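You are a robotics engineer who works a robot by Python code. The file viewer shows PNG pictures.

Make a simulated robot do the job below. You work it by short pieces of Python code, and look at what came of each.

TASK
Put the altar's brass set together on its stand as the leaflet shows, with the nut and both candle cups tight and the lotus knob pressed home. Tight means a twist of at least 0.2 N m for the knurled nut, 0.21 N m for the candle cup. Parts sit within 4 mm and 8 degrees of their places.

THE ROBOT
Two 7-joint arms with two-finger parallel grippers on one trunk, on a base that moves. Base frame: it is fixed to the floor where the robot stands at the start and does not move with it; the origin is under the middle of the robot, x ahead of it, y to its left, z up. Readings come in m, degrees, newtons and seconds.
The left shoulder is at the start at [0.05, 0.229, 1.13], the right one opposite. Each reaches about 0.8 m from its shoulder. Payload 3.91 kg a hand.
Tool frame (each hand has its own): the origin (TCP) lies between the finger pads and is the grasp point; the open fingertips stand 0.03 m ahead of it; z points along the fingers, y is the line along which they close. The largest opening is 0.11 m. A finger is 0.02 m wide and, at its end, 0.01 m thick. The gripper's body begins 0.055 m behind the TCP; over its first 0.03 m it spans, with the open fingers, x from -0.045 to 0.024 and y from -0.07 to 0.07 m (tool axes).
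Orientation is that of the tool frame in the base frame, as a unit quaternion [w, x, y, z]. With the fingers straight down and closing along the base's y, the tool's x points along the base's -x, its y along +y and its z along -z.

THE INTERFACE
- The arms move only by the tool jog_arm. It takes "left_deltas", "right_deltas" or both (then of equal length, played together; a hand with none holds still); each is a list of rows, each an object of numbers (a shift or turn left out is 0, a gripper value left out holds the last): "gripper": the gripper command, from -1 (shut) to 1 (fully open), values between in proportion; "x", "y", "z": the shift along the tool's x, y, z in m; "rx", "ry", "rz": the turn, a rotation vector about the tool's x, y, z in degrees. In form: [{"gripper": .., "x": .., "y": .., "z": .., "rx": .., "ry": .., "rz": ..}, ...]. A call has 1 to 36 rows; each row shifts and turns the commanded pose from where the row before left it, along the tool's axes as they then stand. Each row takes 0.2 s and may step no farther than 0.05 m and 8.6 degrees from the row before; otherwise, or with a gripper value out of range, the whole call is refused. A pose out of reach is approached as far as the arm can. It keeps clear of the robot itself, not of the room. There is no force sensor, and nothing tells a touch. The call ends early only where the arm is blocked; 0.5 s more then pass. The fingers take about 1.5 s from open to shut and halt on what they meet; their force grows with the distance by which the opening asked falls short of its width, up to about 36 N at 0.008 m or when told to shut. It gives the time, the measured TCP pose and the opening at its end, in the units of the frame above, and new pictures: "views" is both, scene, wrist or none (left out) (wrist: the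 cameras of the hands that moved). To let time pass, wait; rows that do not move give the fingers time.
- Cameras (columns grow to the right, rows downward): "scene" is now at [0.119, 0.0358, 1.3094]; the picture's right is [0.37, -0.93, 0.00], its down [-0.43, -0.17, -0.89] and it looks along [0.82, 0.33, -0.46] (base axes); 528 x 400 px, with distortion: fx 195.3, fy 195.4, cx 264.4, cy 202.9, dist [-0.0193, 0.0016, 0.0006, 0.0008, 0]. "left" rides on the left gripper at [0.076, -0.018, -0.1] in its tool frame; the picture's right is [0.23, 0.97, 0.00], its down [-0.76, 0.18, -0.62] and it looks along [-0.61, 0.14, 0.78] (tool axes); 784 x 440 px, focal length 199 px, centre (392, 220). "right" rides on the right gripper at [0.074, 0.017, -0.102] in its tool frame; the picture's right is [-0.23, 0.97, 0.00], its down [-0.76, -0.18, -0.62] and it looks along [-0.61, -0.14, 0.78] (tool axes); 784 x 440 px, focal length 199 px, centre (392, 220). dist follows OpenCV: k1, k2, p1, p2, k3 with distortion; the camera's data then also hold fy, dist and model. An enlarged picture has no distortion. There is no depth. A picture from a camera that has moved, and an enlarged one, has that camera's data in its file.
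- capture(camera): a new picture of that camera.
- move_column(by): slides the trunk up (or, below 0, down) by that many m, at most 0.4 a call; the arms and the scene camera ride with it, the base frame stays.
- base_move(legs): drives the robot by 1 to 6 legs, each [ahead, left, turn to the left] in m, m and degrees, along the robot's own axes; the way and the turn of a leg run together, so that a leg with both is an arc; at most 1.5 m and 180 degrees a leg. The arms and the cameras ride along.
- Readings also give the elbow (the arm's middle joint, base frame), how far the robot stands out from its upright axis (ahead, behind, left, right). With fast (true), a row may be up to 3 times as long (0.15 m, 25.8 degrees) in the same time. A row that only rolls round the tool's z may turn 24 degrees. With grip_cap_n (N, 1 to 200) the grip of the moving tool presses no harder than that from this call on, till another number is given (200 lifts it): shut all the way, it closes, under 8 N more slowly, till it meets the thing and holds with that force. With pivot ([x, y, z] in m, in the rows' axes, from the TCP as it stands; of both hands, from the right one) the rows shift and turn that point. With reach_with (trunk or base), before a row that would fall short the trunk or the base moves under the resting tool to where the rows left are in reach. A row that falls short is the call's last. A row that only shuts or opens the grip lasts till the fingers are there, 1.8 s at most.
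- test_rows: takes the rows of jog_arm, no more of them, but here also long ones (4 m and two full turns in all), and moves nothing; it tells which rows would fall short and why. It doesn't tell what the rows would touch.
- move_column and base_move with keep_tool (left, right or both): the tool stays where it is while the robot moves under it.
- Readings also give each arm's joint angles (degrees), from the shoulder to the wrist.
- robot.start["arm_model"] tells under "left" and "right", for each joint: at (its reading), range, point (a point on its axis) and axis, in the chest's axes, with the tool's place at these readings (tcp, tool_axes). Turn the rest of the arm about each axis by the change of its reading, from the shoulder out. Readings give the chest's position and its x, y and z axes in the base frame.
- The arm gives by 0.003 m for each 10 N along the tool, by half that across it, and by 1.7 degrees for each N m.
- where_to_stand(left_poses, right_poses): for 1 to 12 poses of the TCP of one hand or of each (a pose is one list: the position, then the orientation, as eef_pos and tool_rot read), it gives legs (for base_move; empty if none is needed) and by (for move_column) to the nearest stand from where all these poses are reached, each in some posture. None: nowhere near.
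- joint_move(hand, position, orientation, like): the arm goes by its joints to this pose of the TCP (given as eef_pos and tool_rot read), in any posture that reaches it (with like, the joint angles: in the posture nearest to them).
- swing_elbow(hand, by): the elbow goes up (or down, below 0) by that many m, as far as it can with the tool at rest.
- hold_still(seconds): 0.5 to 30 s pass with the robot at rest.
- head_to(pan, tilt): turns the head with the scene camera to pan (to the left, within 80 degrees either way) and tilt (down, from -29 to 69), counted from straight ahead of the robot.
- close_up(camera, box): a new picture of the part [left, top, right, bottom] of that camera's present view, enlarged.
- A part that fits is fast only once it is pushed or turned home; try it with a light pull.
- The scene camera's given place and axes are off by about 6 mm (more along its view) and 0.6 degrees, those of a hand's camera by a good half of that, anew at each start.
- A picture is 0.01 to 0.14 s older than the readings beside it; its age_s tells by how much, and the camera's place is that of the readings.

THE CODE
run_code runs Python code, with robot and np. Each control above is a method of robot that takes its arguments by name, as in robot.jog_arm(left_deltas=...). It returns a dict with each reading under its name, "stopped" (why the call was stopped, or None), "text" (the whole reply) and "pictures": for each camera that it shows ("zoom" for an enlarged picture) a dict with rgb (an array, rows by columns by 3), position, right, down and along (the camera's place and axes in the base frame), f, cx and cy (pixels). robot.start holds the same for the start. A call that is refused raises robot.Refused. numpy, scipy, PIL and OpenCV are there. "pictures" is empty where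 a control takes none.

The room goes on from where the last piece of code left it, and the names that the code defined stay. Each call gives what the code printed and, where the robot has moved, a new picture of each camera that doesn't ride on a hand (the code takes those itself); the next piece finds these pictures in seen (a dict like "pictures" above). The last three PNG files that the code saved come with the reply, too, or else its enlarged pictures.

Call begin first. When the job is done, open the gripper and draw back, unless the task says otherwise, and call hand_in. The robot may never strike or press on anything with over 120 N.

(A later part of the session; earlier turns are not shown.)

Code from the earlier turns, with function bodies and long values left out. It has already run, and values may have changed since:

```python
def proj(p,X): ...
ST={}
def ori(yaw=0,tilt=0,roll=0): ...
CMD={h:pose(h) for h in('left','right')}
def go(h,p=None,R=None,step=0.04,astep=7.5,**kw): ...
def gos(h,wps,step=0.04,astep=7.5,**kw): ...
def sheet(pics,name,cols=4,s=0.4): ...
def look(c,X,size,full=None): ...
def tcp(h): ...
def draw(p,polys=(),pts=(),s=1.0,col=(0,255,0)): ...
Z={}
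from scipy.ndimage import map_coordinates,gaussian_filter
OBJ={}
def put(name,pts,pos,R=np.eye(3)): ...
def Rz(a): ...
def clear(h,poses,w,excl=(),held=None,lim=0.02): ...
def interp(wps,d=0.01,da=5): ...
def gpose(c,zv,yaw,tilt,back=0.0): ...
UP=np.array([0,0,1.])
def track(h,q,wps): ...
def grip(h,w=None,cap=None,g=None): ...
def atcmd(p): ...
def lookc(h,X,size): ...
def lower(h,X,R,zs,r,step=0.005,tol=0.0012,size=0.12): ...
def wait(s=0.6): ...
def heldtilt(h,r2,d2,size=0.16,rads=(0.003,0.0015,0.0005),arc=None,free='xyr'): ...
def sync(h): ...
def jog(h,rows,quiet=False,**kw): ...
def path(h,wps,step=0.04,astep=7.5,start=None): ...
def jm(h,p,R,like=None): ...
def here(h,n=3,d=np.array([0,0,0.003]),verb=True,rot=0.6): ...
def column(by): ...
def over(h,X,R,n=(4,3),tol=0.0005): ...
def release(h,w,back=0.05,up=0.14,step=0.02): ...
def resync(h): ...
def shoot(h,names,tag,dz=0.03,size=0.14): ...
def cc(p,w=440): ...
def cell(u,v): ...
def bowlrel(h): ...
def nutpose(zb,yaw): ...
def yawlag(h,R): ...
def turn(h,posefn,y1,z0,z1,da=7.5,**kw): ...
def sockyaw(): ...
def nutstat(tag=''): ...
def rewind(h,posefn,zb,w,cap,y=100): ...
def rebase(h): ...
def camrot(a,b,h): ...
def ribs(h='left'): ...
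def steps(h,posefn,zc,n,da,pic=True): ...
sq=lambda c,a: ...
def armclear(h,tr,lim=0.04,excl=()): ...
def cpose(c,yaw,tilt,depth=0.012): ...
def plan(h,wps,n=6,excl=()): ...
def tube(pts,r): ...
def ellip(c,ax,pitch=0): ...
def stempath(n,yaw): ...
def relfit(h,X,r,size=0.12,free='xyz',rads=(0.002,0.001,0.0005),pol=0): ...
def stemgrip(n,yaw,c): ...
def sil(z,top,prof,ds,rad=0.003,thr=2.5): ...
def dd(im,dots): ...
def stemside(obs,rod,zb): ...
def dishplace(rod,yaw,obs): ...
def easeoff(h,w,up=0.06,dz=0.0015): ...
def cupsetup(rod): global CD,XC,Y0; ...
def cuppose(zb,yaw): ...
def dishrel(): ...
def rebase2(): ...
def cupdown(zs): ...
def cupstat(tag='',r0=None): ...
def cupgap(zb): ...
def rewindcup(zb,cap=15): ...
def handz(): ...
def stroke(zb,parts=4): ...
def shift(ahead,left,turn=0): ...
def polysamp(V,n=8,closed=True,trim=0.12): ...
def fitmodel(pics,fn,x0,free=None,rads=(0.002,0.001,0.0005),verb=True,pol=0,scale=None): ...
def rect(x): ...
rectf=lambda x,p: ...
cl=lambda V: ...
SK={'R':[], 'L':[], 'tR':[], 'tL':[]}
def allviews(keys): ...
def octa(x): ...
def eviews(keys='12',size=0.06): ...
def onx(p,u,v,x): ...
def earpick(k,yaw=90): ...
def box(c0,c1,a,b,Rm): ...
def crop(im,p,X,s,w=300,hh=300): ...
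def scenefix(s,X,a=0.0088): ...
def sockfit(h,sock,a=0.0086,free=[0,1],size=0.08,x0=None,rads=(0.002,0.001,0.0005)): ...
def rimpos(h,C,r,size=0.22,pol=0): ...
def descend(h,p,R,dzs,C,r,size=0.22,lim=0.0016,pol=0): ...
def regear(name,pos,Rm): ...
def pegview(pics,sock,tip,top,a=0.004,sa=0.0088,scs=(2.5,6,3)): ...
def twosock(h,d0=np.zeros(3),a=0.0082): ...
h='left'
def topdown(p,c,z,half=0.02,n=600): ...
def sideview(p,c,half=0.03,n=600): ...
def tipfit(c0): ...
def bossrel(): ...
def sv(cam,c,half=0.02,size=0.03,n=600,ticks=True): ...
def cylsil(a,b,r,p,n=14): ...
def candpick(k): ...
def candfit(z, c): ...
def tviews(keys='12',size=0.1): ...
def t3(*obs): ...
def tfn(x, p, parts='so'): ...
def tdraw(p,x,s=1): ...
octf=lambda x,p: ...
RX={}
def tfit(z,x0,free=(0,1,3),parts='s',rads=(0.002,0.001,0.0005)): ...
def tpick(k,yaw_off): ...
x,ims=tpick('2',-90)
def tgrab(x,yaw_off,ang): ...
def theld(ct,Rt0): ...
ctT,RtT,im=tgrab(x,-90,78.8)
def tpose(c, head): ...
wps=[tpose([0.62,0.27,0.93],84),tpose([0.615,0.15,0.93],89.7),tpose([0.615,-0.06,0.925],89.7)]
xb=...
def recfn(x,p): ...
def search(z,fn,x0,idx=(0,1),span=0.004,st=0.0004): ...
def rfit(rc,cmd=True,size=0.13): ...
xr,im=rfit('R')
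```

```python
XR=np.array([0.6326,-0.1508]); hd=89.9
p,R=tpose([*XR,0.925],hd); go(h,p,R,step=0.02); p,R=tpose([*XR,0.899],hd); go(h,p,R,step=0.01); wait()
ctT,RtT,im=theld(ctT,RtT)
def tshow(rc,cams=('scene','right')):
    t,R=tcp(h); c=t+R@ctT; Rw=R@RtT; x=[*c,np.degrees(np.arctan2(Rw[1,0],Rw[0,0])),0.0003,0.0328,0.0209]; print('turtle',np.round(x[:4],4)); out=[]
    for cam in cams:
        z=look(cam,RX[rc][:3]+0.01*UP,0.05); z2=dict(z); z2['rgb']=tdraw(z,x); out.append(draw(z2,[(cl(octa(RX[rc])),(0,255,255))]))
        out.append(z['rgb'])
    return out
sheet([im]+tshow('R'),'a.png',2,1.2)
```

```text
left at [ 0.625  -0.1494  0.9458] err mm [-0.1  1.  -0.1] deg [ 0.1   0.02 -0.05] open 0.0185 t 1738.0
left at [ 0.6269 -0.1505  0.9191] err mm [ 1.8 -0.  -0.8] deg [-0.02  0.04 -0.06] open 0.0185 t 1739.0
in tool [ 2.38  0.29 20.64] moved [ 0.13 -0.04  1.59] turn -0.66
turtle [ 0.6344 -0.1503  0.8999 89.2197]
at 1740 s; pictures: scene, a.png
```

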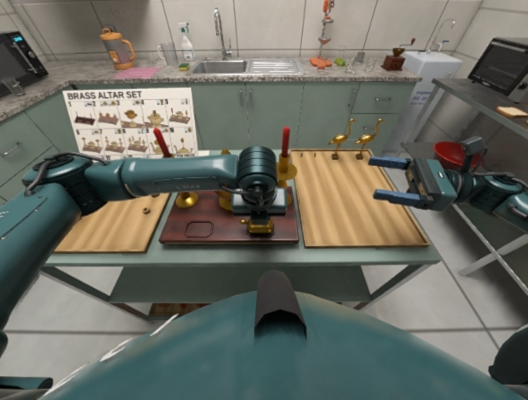

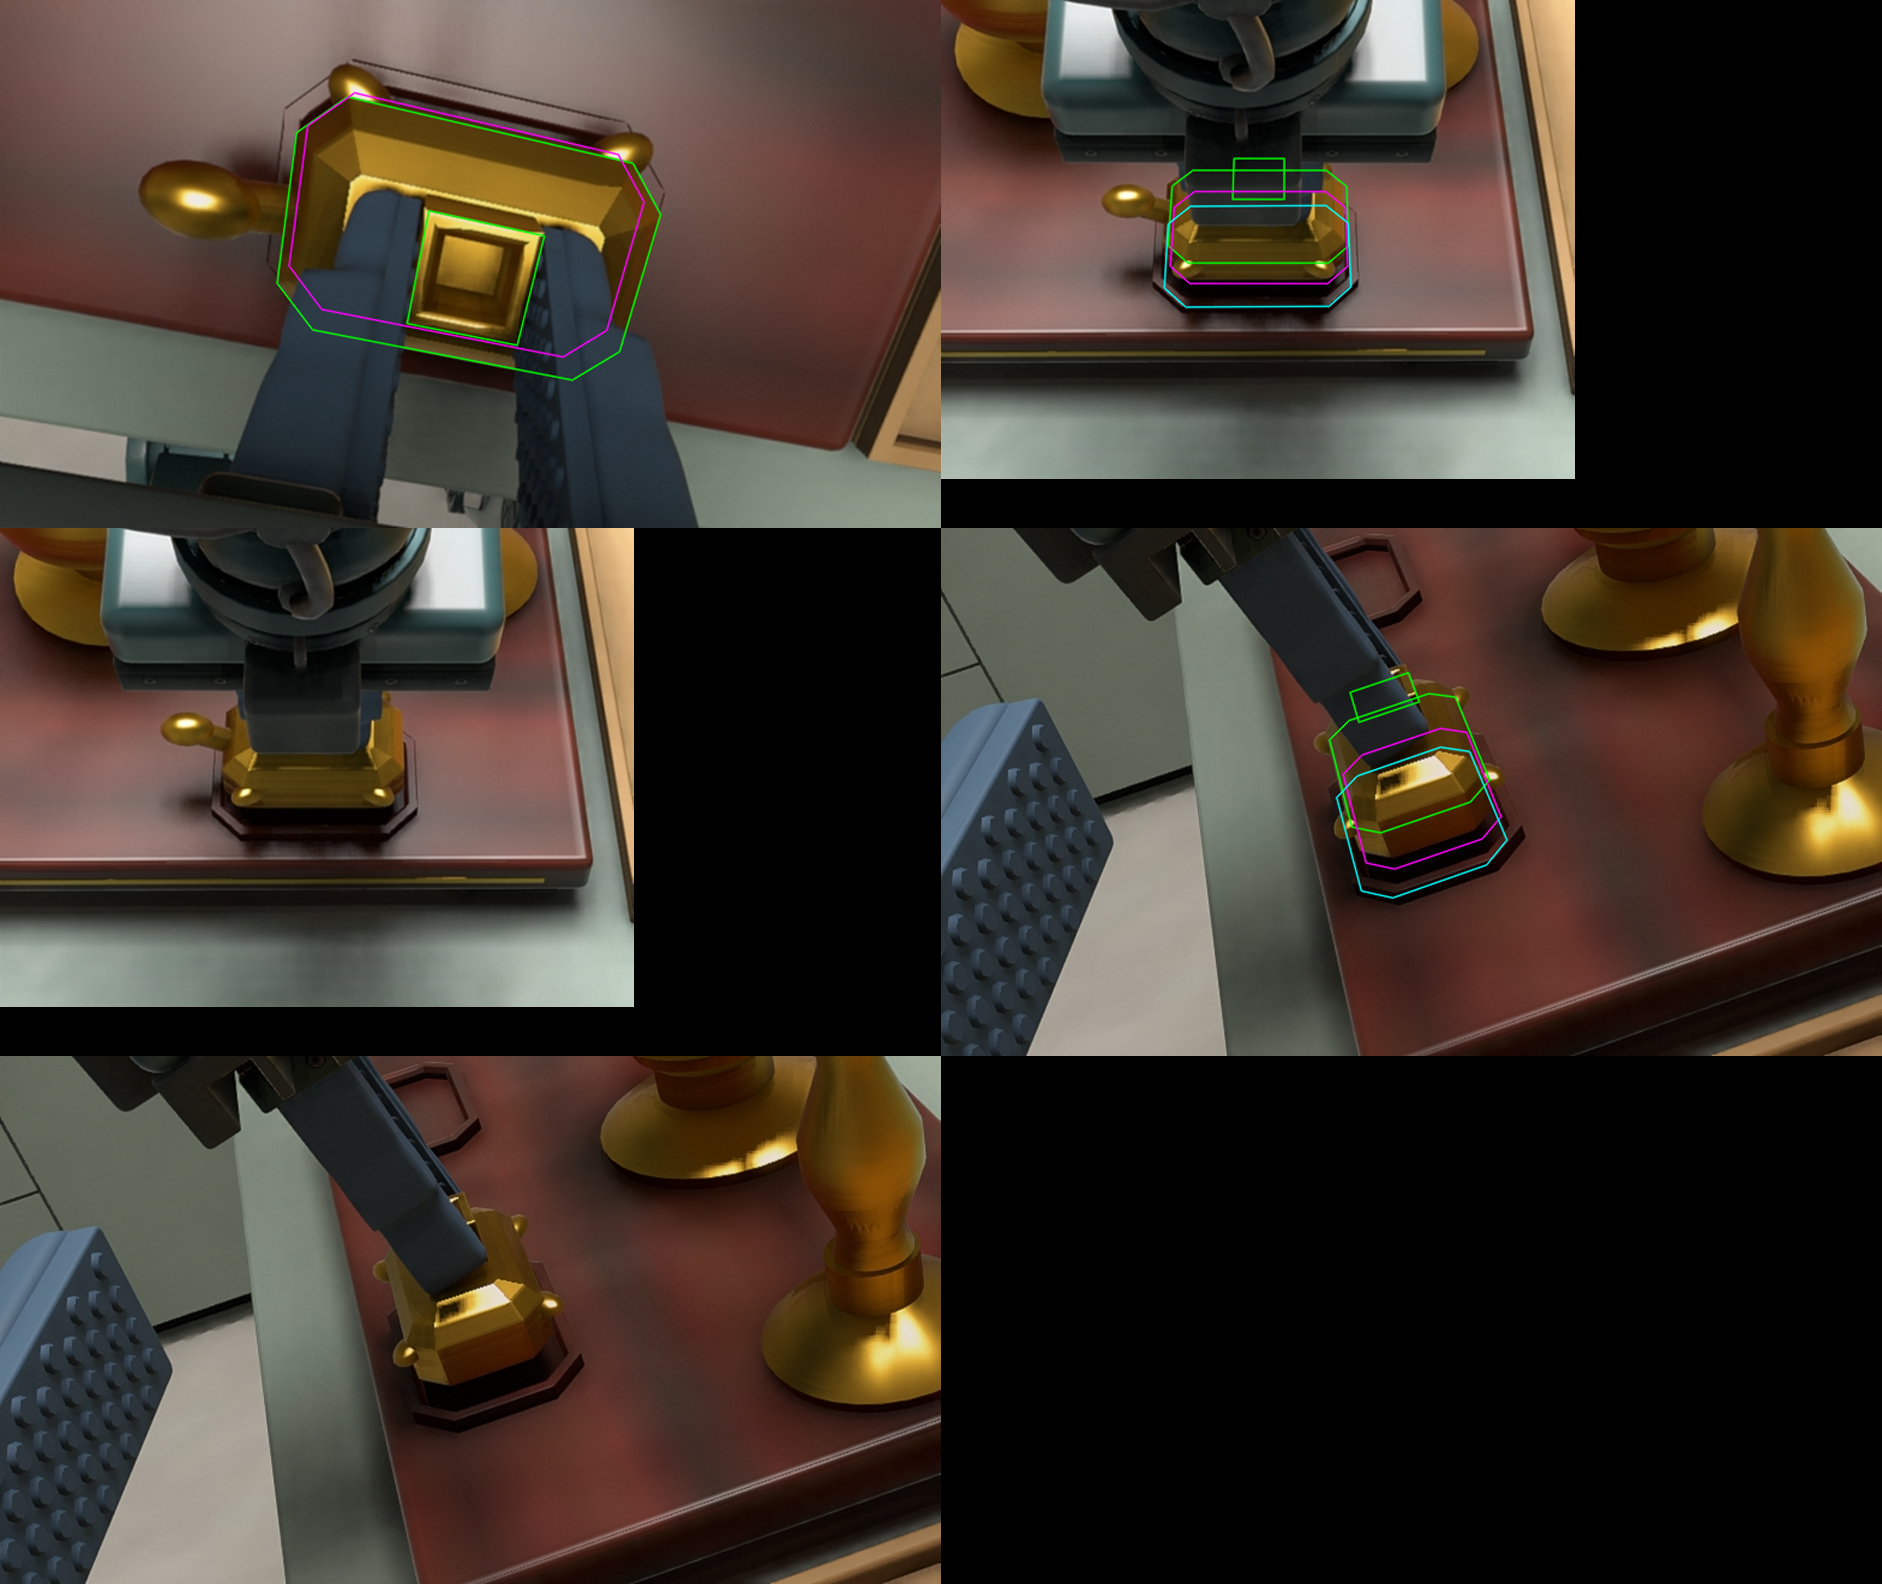

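```python
def tdown(XR,hd,zs):
    for zz in zs:
        p,R=tpose([*XR,zz],hd); go(h,p,R,step=0.003,quiet=True); wait(); e=tcp(h)[0]-p; print(round(zz,4),np.round(e*1000,1))
        if e[2]>0.002: break
    return zz
zz=tdown(XR,89.9,[0.895,0.892,0.8895,0.8875,0.8855,0.8835,0.8815])
c_,R_2,im=theld(ctT,RtT); sheet([im]+tshow('R')[1::2],'a.png',2,1.2)
```

```text
0.895 [1.8 0.7 1.1]
0.892 [0.6 1.3 0.5]
0.8895 [0.9 1.3 0.1]
0.8875 [1.2 1.2 1.4]
0.8855 [1.2 1.1 3.4]
in tool [ 2.54  0.23 20.33] moved [0.08 0.06 0.34] turn -0.11
turtle [ 0.6338 -0.1497  0.8889 89.7001]
at 1745 s; pictures: scene, a.png
```

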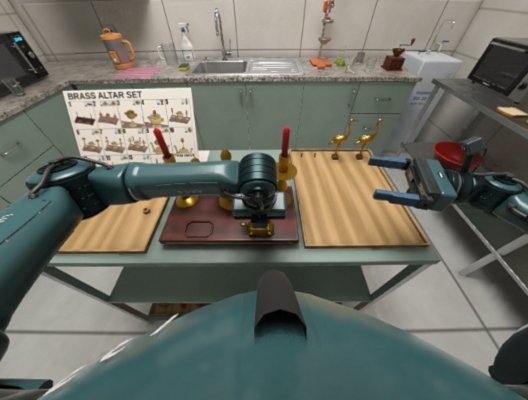

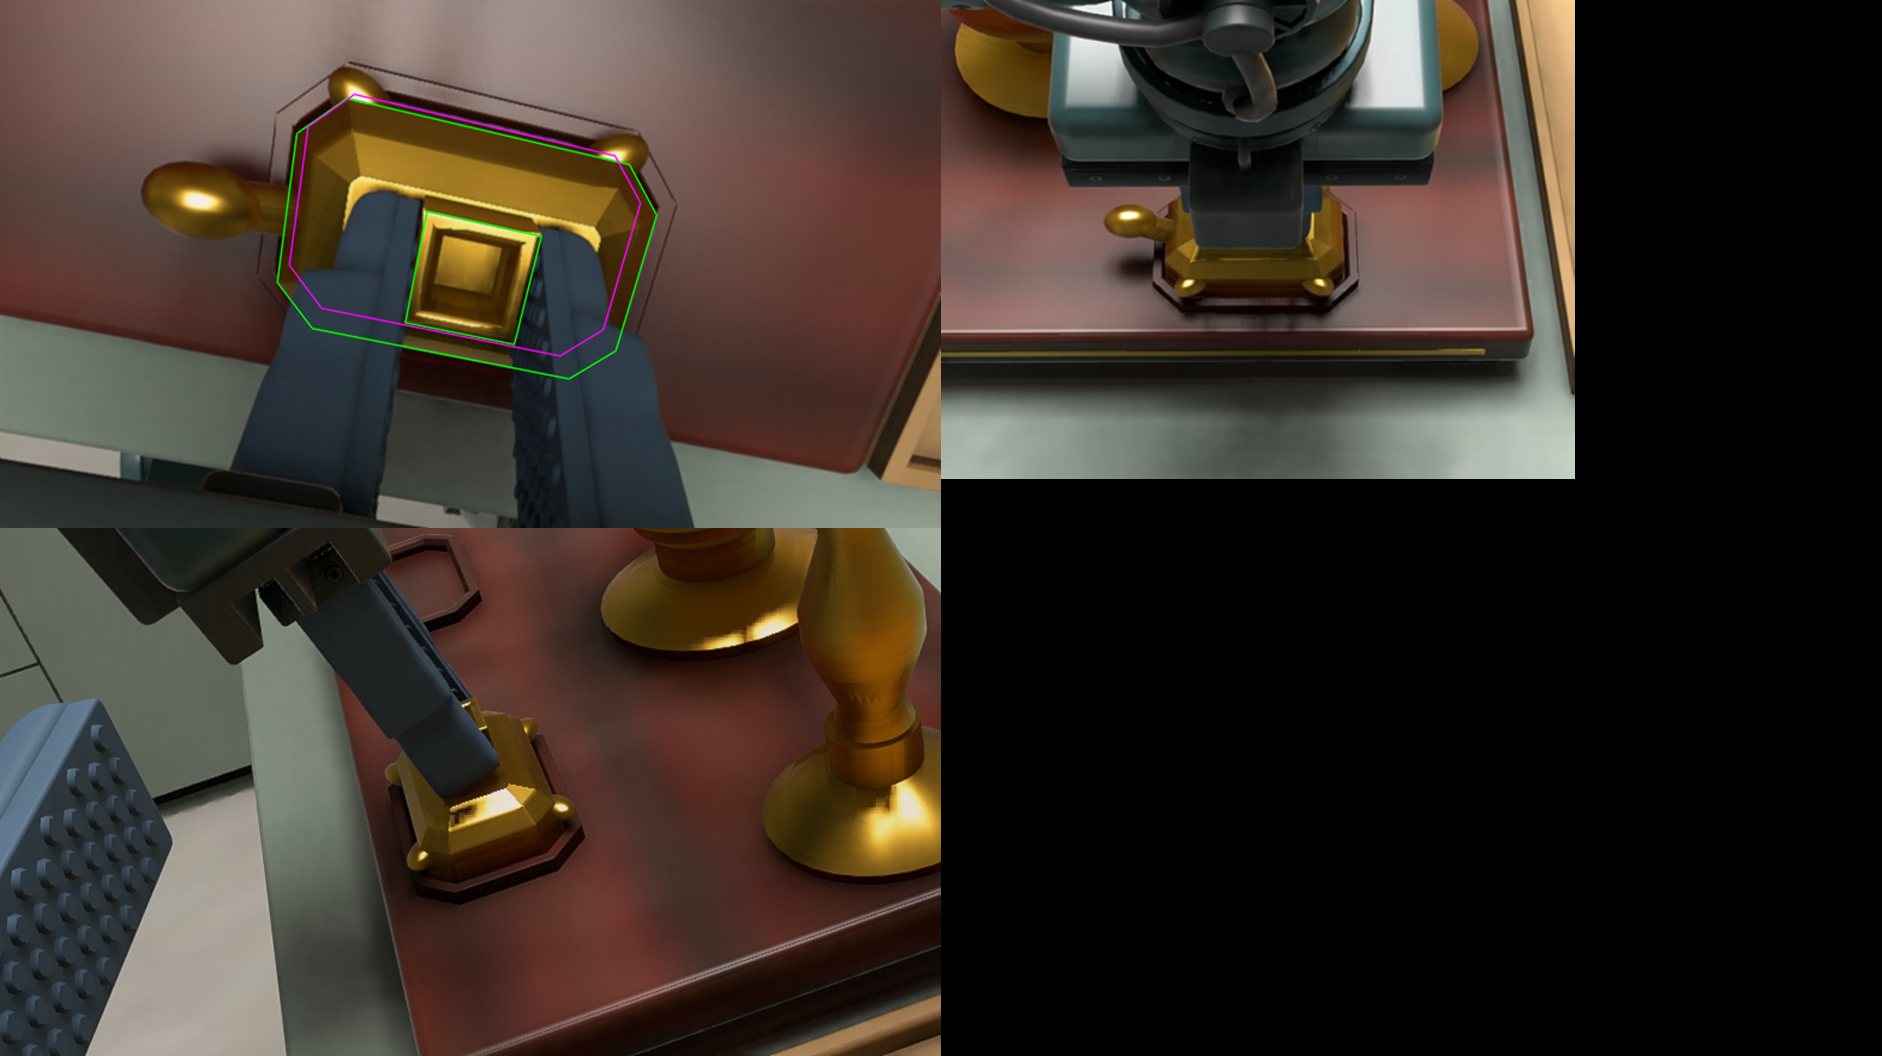

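```python
easeoff(h,0.038,up=0.05,dz=0.0025)
print(OBJ['turt2']['pos'],OBJ['turt2']['R'],OBJ['turt2']['loc'].min(0),OBJ['turt2']['loc'].max(0))
tl=np.vstack([box([-0.033,-0.021,0],[0.033,0.021,0.022]),box([-0.0093,-0.0093,0.022],[0.0093,0.0093,0.036]),box([0.033,-0.007,0.012],[0.058,0.007,0.028])])
put('turt2',tl,[0.6325,-0.1497,0.852],Rz(89.7)); put('turt1',tl,[0.6775,0.4333,0.826],Rz(164.65))
z=look(h,[0.6325,-0.1497,0.87],0.12); x=tfit(z,[0.6335,-0.1497,0.888,89.7,0.0003,0.0328,0.0209],free=(0,1,2,3),parts='so',rads=(0.0015,0.0008,0.0005)); print(x); im0=tdraw(z,x)
Rp=ori(0,15)
gos(h,[([0.615,-0.1,0.99],Rp),([0.62,0.1,1.0],ori(0,5)),([0.62,0.25,1.0],ori(-30,5))],step=0.03)
gos('right',[([0.64,-0.54,1.05],ori(75,88))],step=0.04)
shift(0,0.12)
jm(h,[0.66,0.42,0.99],ori(-80,10),[85,70,-85,60,-85,90,-90]); print(ST['left_joint angles'])
x,ims=tpick('1',-270); sheet([im0]+ims,'a.png',2,1.2); print(ST['left_joint angles'])
```

```text
left opening 0.0376 None
left at [ 0.6266 -0.1499  0.9549] err mm [1.7 0.6 0.1] deg [ 0.02  0.13 -0.02] open 0.0376 t 1748.3
[0.6256 0.2807 0.826 ] [[ 0.1736 -0.9848  0.    ]
 [ 0.9848  0.1736  0.    ]
 [ 0.      0.      1.    ]] [-0.032 -0.02   0.   ] [0.056 0.02  0.034]
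[ 0.6336 -0.1492  0.8894 89.4475  0.0003  0.0328  0.0209]
left at [0.621  0.2509 1.0016] err mm [1.  0.9 1.6] deg [-0.24  0.27 -0.27] open 0.0376 t 1752.3
right at [ 0.6401 -0.5403  1.0524] err mm [ 0.1 -0.3  2.4] deg [ 0.22 -0.27 -0.08] open 0.0999 t 1753.6
None
base [ 0.2149 -0.0438 -0.2   ] chest [ 0.2158 -0.0431  1.1612]
left jm [0.6595 0.4186 0.9901] [-0.5 -1.4  0.1] [-0.02 -0.1   0.14] [73.6, 76.6, -67.1, 87.0, -84.7, 93.2, -69.4] None t 1758.6
[73.6, 76.6, -67.1, 87.0, -84.7, 93.2, -69.4]
left opening 0.0376 None
left at [0.6781 0.4393 0.9505] err mm [-1.3 -0.9 -0.6] deg [-0.05 -0.06 -0.14] open 0.0376 t 1760.2
left jm [0.6787 0.4401 0.9606] [-0.7 -0.  -0.5] [ 0.01 -0.12  0.2 ] [72.1, 69.3, -67.3, 70.6, -83.3, 97.0, -103.9] None t 1760.8
left at [0.6792 0.4397 0.9157] err mm [-0.2 -0.5 -0.4] deg [-0.04 -0.02  0.19] open 0.0376 t 1761.9
[  0.6776   0.4329   0.862  164.5866   0.0003   0.0328   0.0209]
left at [0.6791 0.44   0.8881] err mm [-0.4  0.3 -1. ] deg [-0.04 -0.02  0.25] open 0.0376 t 1763.4
[  0.6764   0.433    0.8599 164.2305   0.0003   0.0328   0.0209]
[64.4, 67.3, -69.1, 67.8, -83.4, 87.8, -107.1]
at 1764 s; pictures: scene, a.png
```

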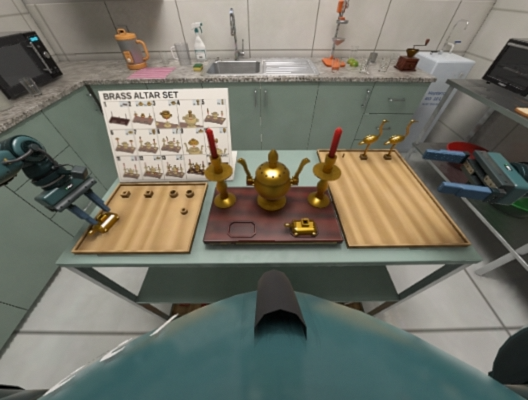

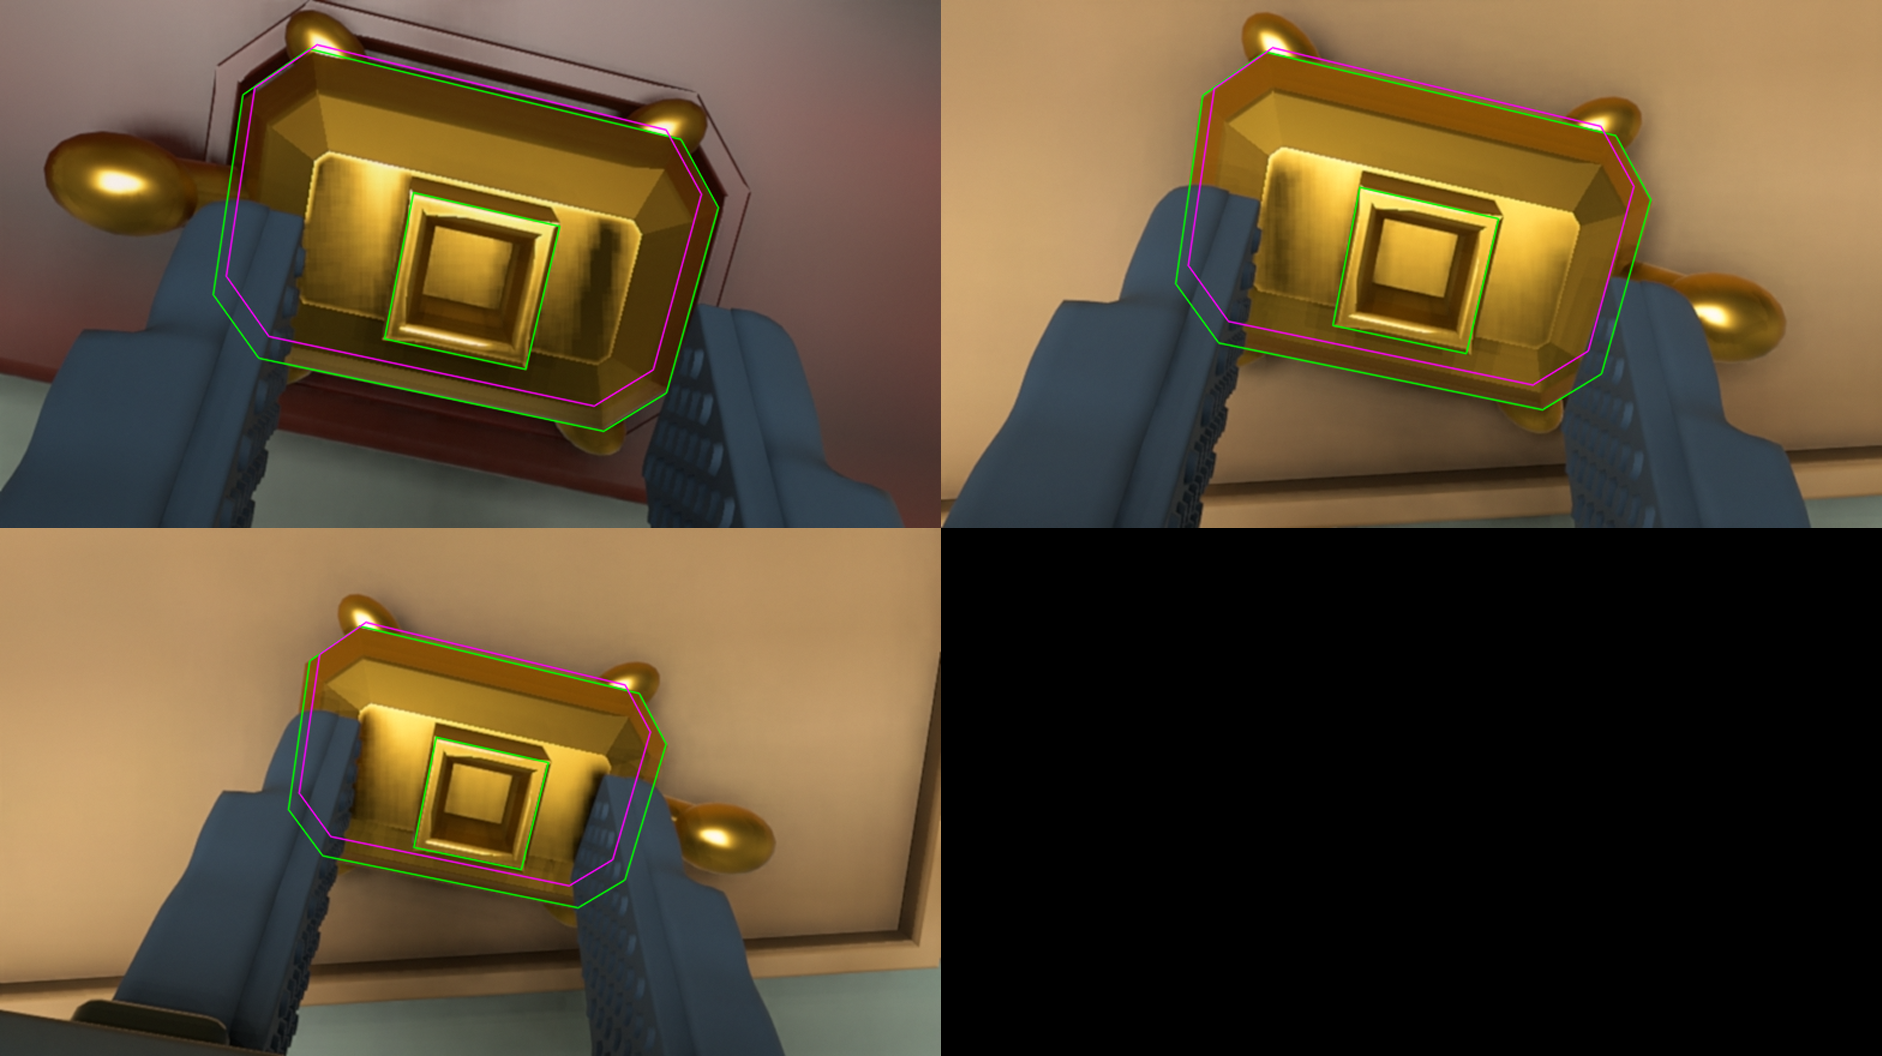

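```python
h='left'; wait(); print(ST['t'],tcp(h)[0],ST['left_opening'],CMD[h][0])
x=np.array([0.6770,0.433,0.8618,164.5,0.0003,0.0328,0.0209])
ctT,RtT,im=tgrab(x,-270,164.5)
sheet([im,look('scene',CMD[h][0]-0.04*UP,0.05)],'a.png',2,1.2)
```

```text
1764.6 [0.6798 0.4403 0.8894] 0.0376 [0.6795 0.4398 0.8891]
left at [0.679  0.4402 0.882 ] err mm [0.1 0.4 1.1] deg [ 0.11 -0.06  0.34] open 0.0376 t 1765.3
left opening 0.0183 None
left at [0.6791 0.4393 0.9151] err mm [ 0.2 -0.6 -0.8] deg [ 0.11 -0.08  0.18] open 0.0183 t 1769.4
in tool [ 2.54 -0.34 20.71] moved [ 0.14 -0.77 -0.28] turn -0.33
at 1770 s; pictures: scene, a.png
```

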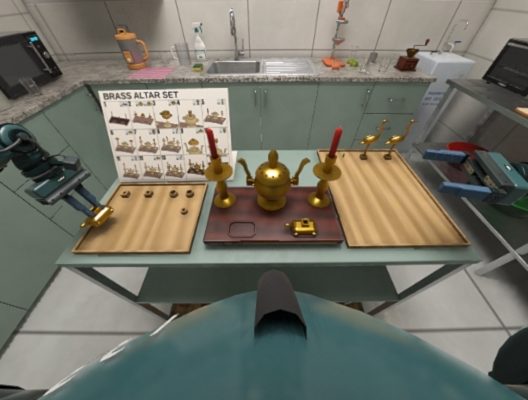

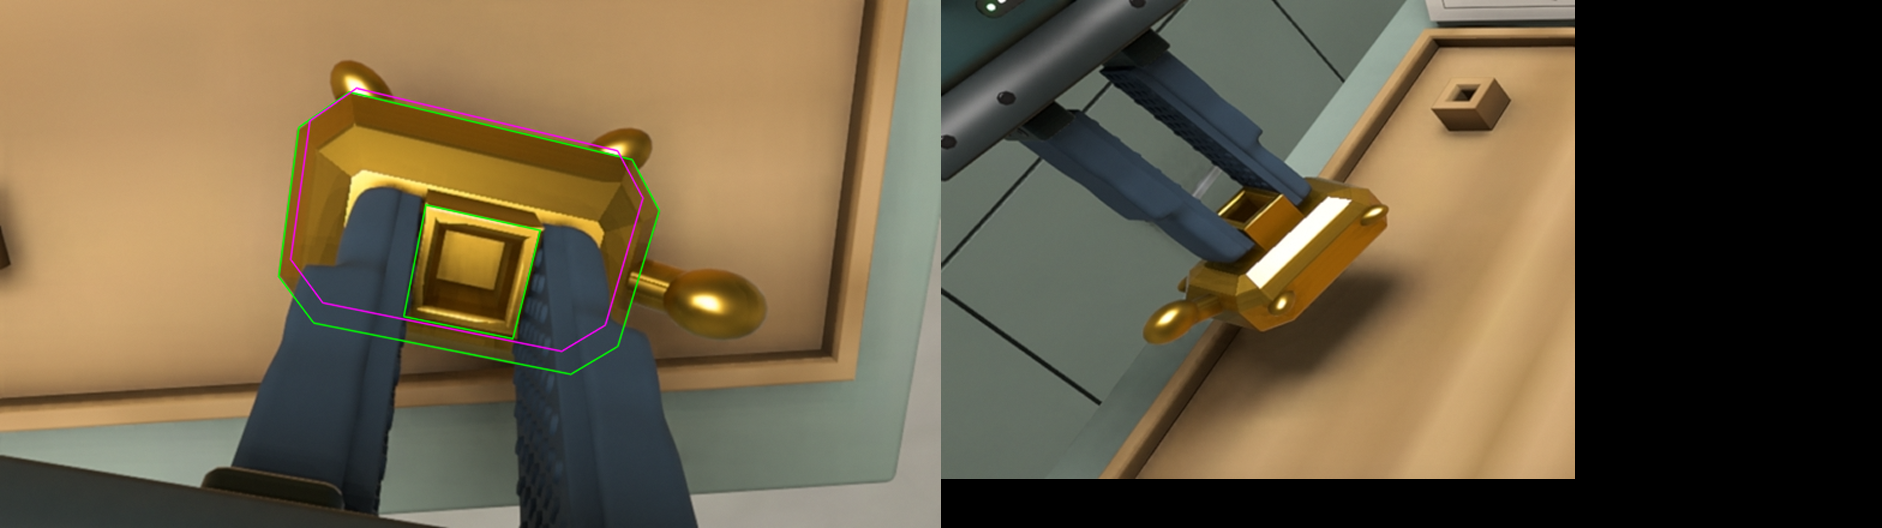

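```python
wps=[tpose([0.67,0.40,0.93],190),tpose([0.66,0.34,0.93],230),tpose([0.645,0.27,0.93],269.7),tpose([0.625,0.18,0.93],269.7),tpose([0.62,0.115,0.925],269.7)]
print(clear(h,wps,0.02,excl=('table','turt1'),lim=0.04)); print([ (round(a[0]),np.round(a[1])) for a in track(h,np.array(ST['left_joint angles']),wps)][::3])
gos(h,wps,step=0.025); resync(h); wait()
xr,im=rfit('L',size=0.16); sheet([im],'a.png',1,1.3); print(ST['left_joint angles'],(tcp(h)[0]-CMD[h][0])*1000)
```

```text
{}
[(29, array([ 68.,  75., -67.,  85., -81.,  86., -72.])), (16, array([  72.,   61.,  -76.,  128., -112.,   88.,   66.]))]
left at [0.6117 0.1142 0.9447] err mm [-0.5 -0.5  0.4] deg [-0.12 -0.19 -0.25] open 0.0183 t 1775.0
left jm [0.6126 0.1146 0.9556] [ 0.4 -0.   1.3] [-0.12 -0.19 -0.25] [70.0, 47.4, -72.3, 127.8, -113.8, 96.6, 75.3] None t 1775.6
fit [ 0.6349  0.0196  0.8562 -0.3519] med 0.04 n 87
[70.0, 47.4, -72.3, 127.8, -113.8, 96.6, 75.3] [0.5354 0.4387 0.813 ]
at 1776 s; pictures: scene, a.png
```

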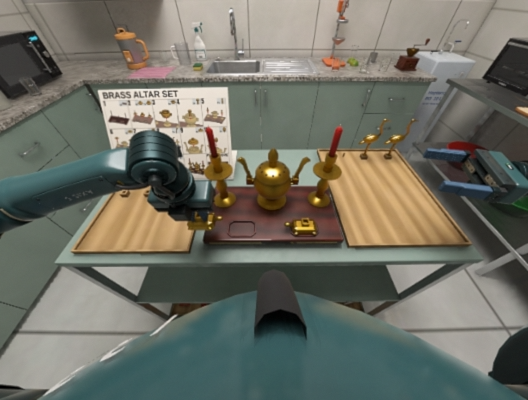

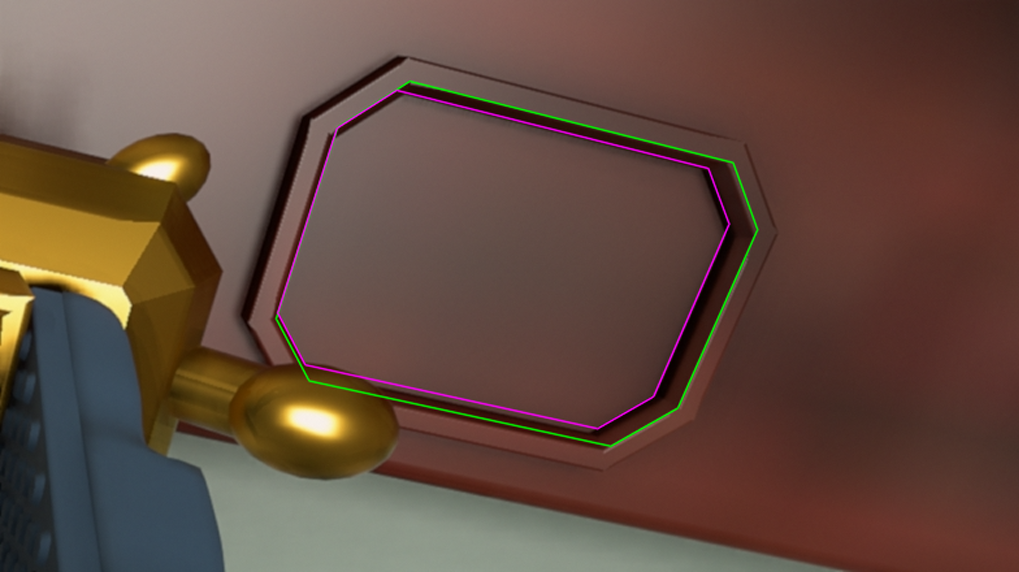

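```python
XL=np.array([0.6343,0.0194]); hd=269.7
p,R=tpose([*XL,0.925],hd); go(h,p,R,step=0.02); p,R=tpose([*XL,0.898],hd); go(h,p,R,step=0.01); wait()
ctT,RtT,im=theld(ctT,RtT)
sheet([im]+tshow('L'),'a.png',2,1.2)
```

```text
left at [0.6253 0.0168 0.9435] err mm [-1.2 -2.3 -0.8] deg [-0.01 -0.21 -0.24] open 0.0183 t 1777.6
left at [0.6277 0.0176 0.9158] err mm [ 1.2 -1.4 -1.5] deg [-0.12 -0.19 -0.25] open 0.0183 t 1778.5
in tool [ 2.75 -0.46 20.25] moved [0.09 0.12 0.5 ] turn -0.25
turtle [  0.6356   0.0192   0.8973 -90.8708]
at 1779 s; pictures: scene, a.png
```

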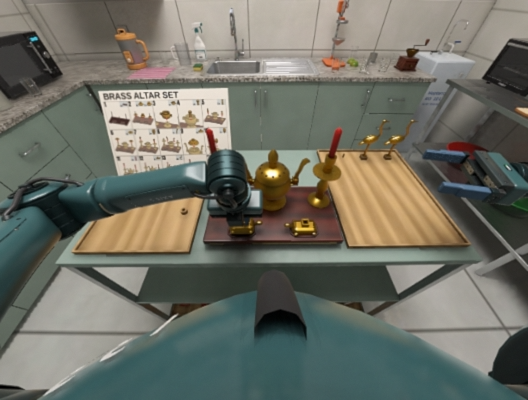

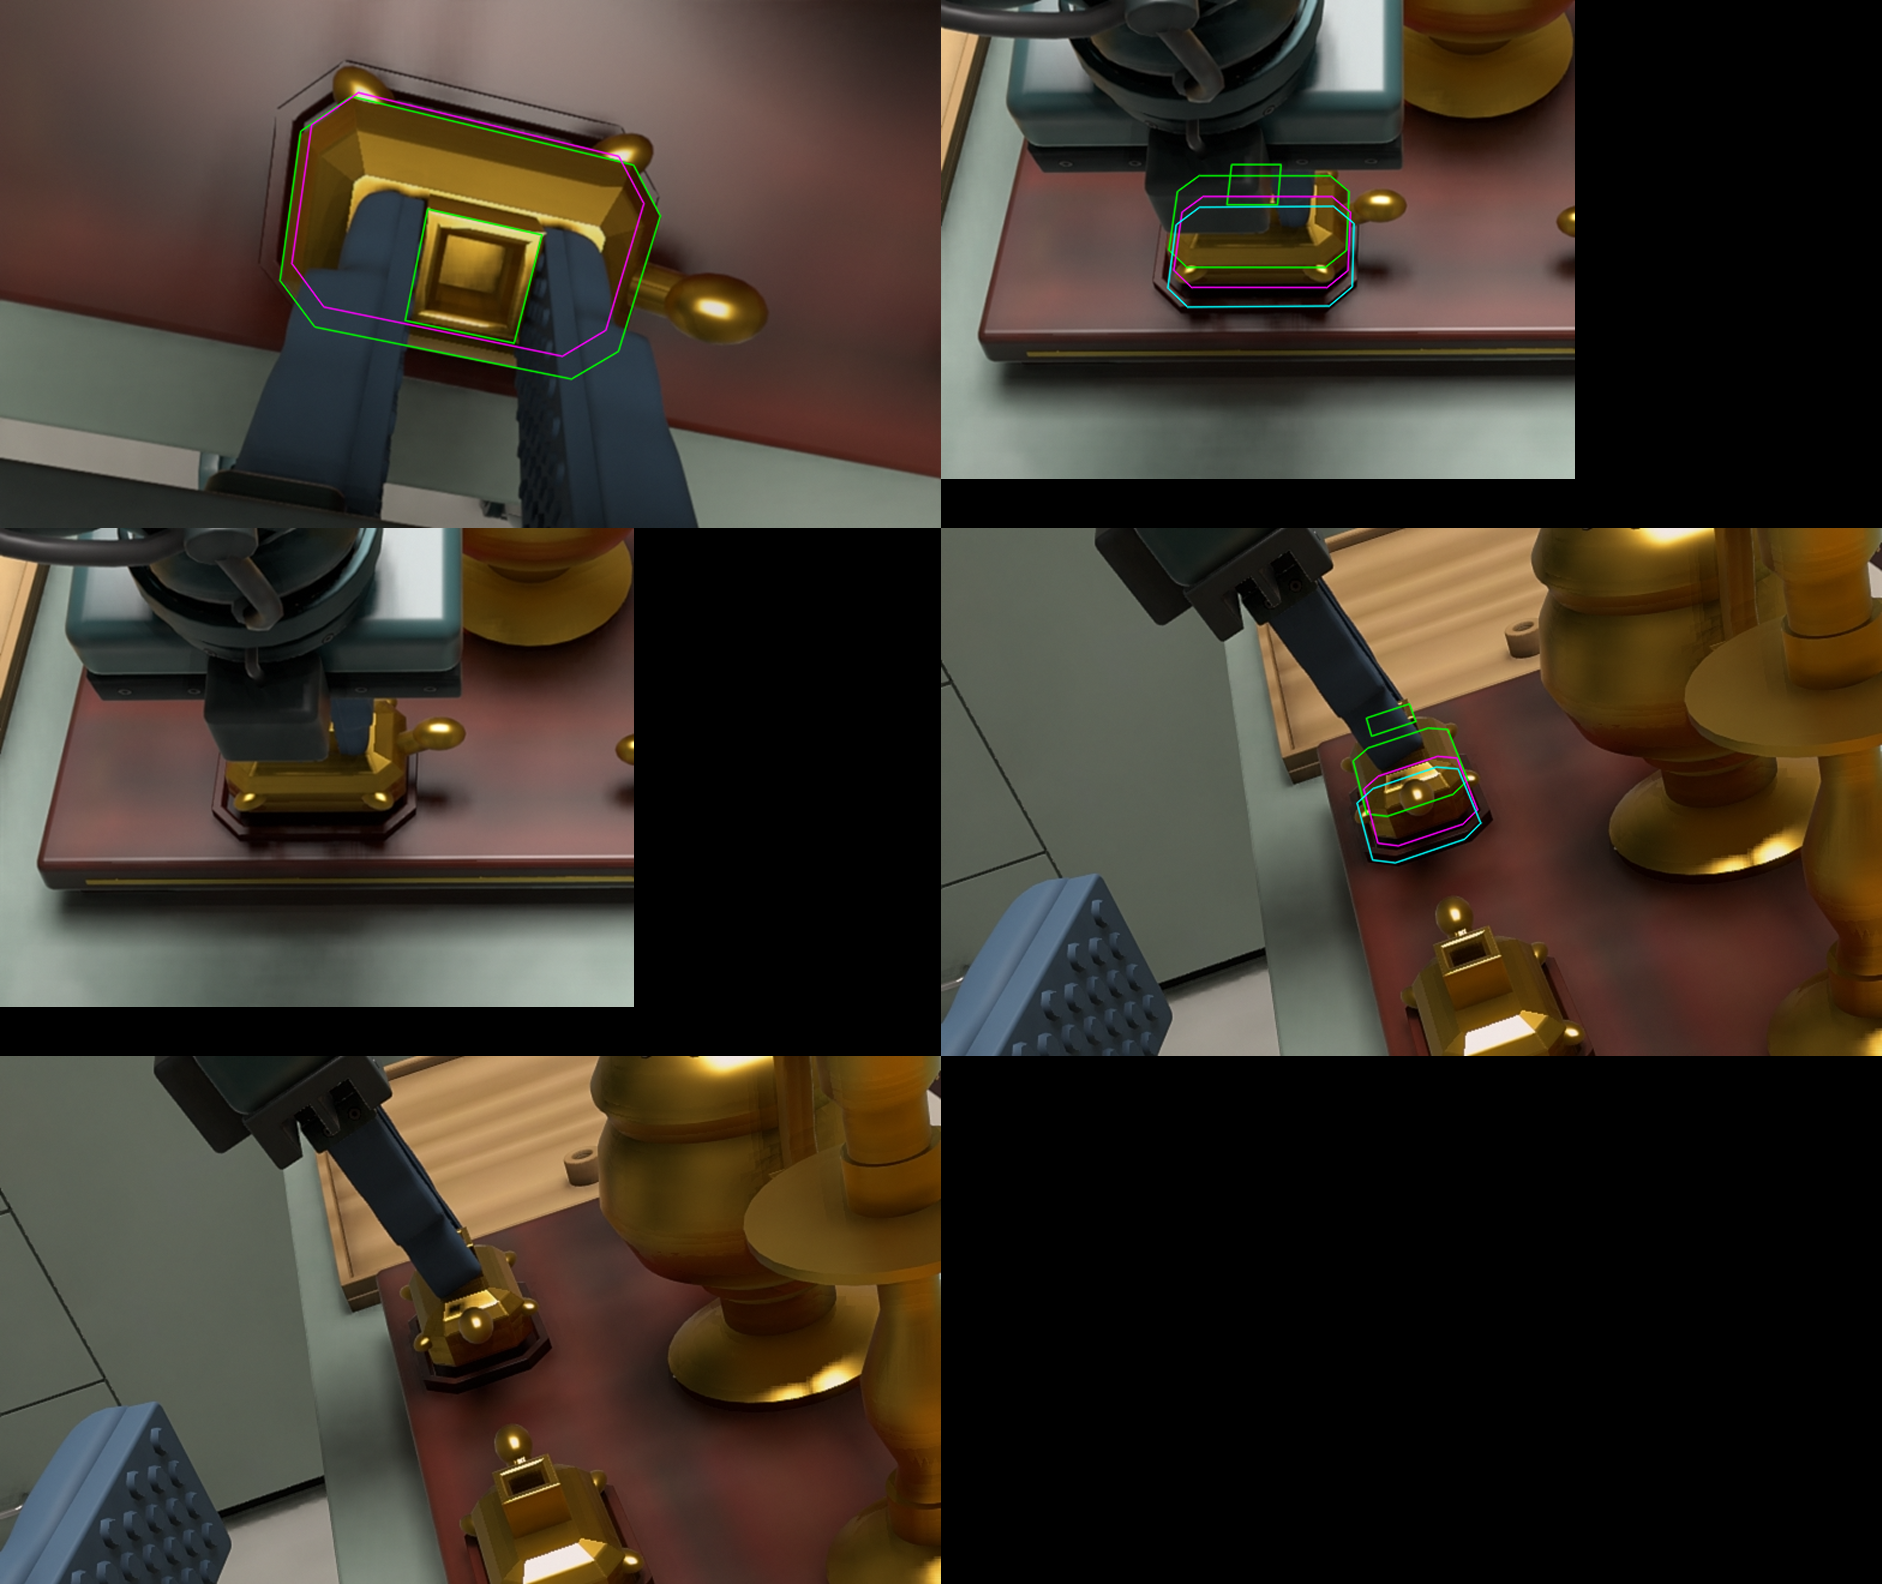

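```python
zz=tdown(XL+[0,0.0008],270.0,[0.895,0.892,0.8895,0.8875,0.8855,0.8835,0.8815])
c_,R_2,im=theld(ctT,RtT); sheet([im]+tshow('L')[1::2],'a.png',2,1.2)
```

```text
0.895 [ 1.4 -0.1  0.4]
0.892 [0.3 0.4 0.1]
0.8895 [0.8 0.  0.8]
0.8875 [-0.4  0.2  1.2]
0.8855 [-0.3  0.2  3.1]
in tool [ 3.91 -0.48 19.47] moved [0.92 0.02 1.06] turn 0.83
turtle [  0.6341   0.0204   0.8887 -90.3539]
at 1785 s; pictures: scene, a.png
```

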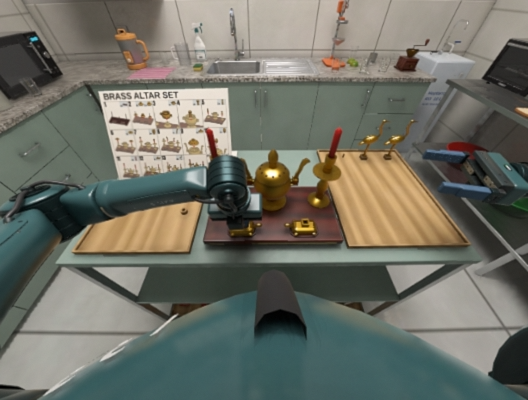

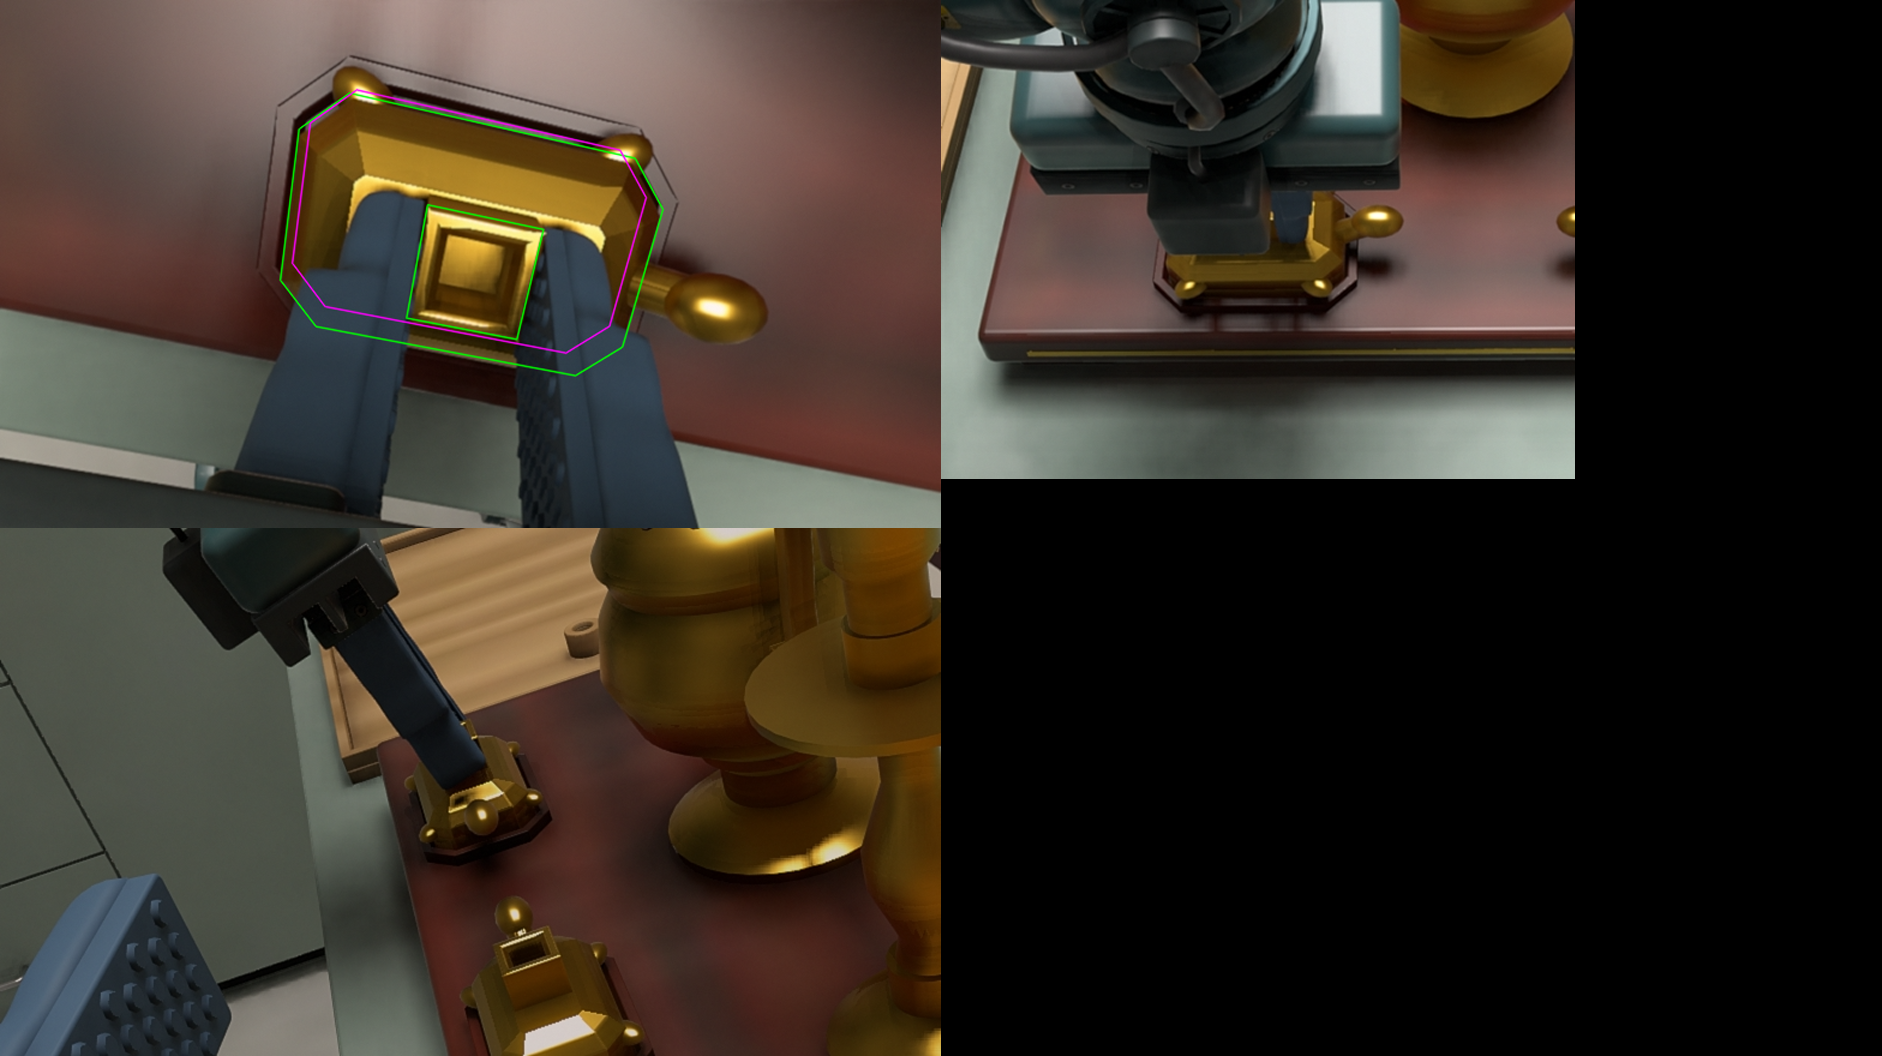

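```python
easeoff(h,0.038,up=0.05,dz=0.0025)
put('turt1',tl,[0.634,0.0202,0.852],Rz(269.7))
z=look(h,[0.634,0.02,0.87],0.12); x=tfit(z,[0.634,0.0202,0.888,269.7,0.0003,0.0328,0.0209],free=(0,1,2,3),parts='so',rads=(0.0015,0.0008,0.0005)); print(x); im0=tdraw(z,x)
gos(h,[([0.62,0.04,1.0],ori(0,15)),([0.63,0.25,1.05],ori(0,10)),([0.66,0.44,1.12],ori(0,10))],step=0.035)
gos('right',[([0.66,-0.50,1.16],ori(60,80))],step=0.04)
shift(0,-0.2)
print(list(Z['crane1'])); o=OBJ['crane1']; print(o['pos'],o['loc'].min(0),o['loc'].max(0))
s=look('scene',[0.995,-0.5,0.91],0.07)
sheet([im0,s]+[Z['crane1'][k] for k in Z['crane1']][:4],'a.png',3,0.8); print(ST['right_joint angles'],ST['stands out'])
```

```text
left opening 0.0373 None
left at [0.6259 0.0199 0.9544] err mm [-0.6  0.2  0.1] deg [ 0.09 -0.24  0.15] open 0.0373 t 1787.8
[  0.6345   0.0202   0.8883 270.6579   0.0003   0.0328   0.0209]
left at [0.6588 0.4402 1.1192] err mm [-1.2  0.2 -0.8] deg [-0.19  0.06 -0.08] open 0.0373 t 1791.9
right at [ 0.6573 -0.502   1.1591] err mm [-2.7 -2.  -0.9] deg [-0.02 -0.06  0.  ] open 0.0999 t 1793.7
None
base [ 0.214  -0.2427 -0.2   ] chest [ 0.2162 -0.2413  1.1629]
['r1', 'r2', 'r5', 's', 'r7', 's2', 'r8']
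[ 0.995  -0.4515  0.826 ] [-0.0153 -0.0428  0.003 ] [0.0154 0.046  0.1637]
[5.0, 102.7, -15.4, 80.1, 6.3, 72.3, -95.1] [0.52, 0.295, 0.582, 0.669]
at 1797 s; pictures: scene, a.png
```

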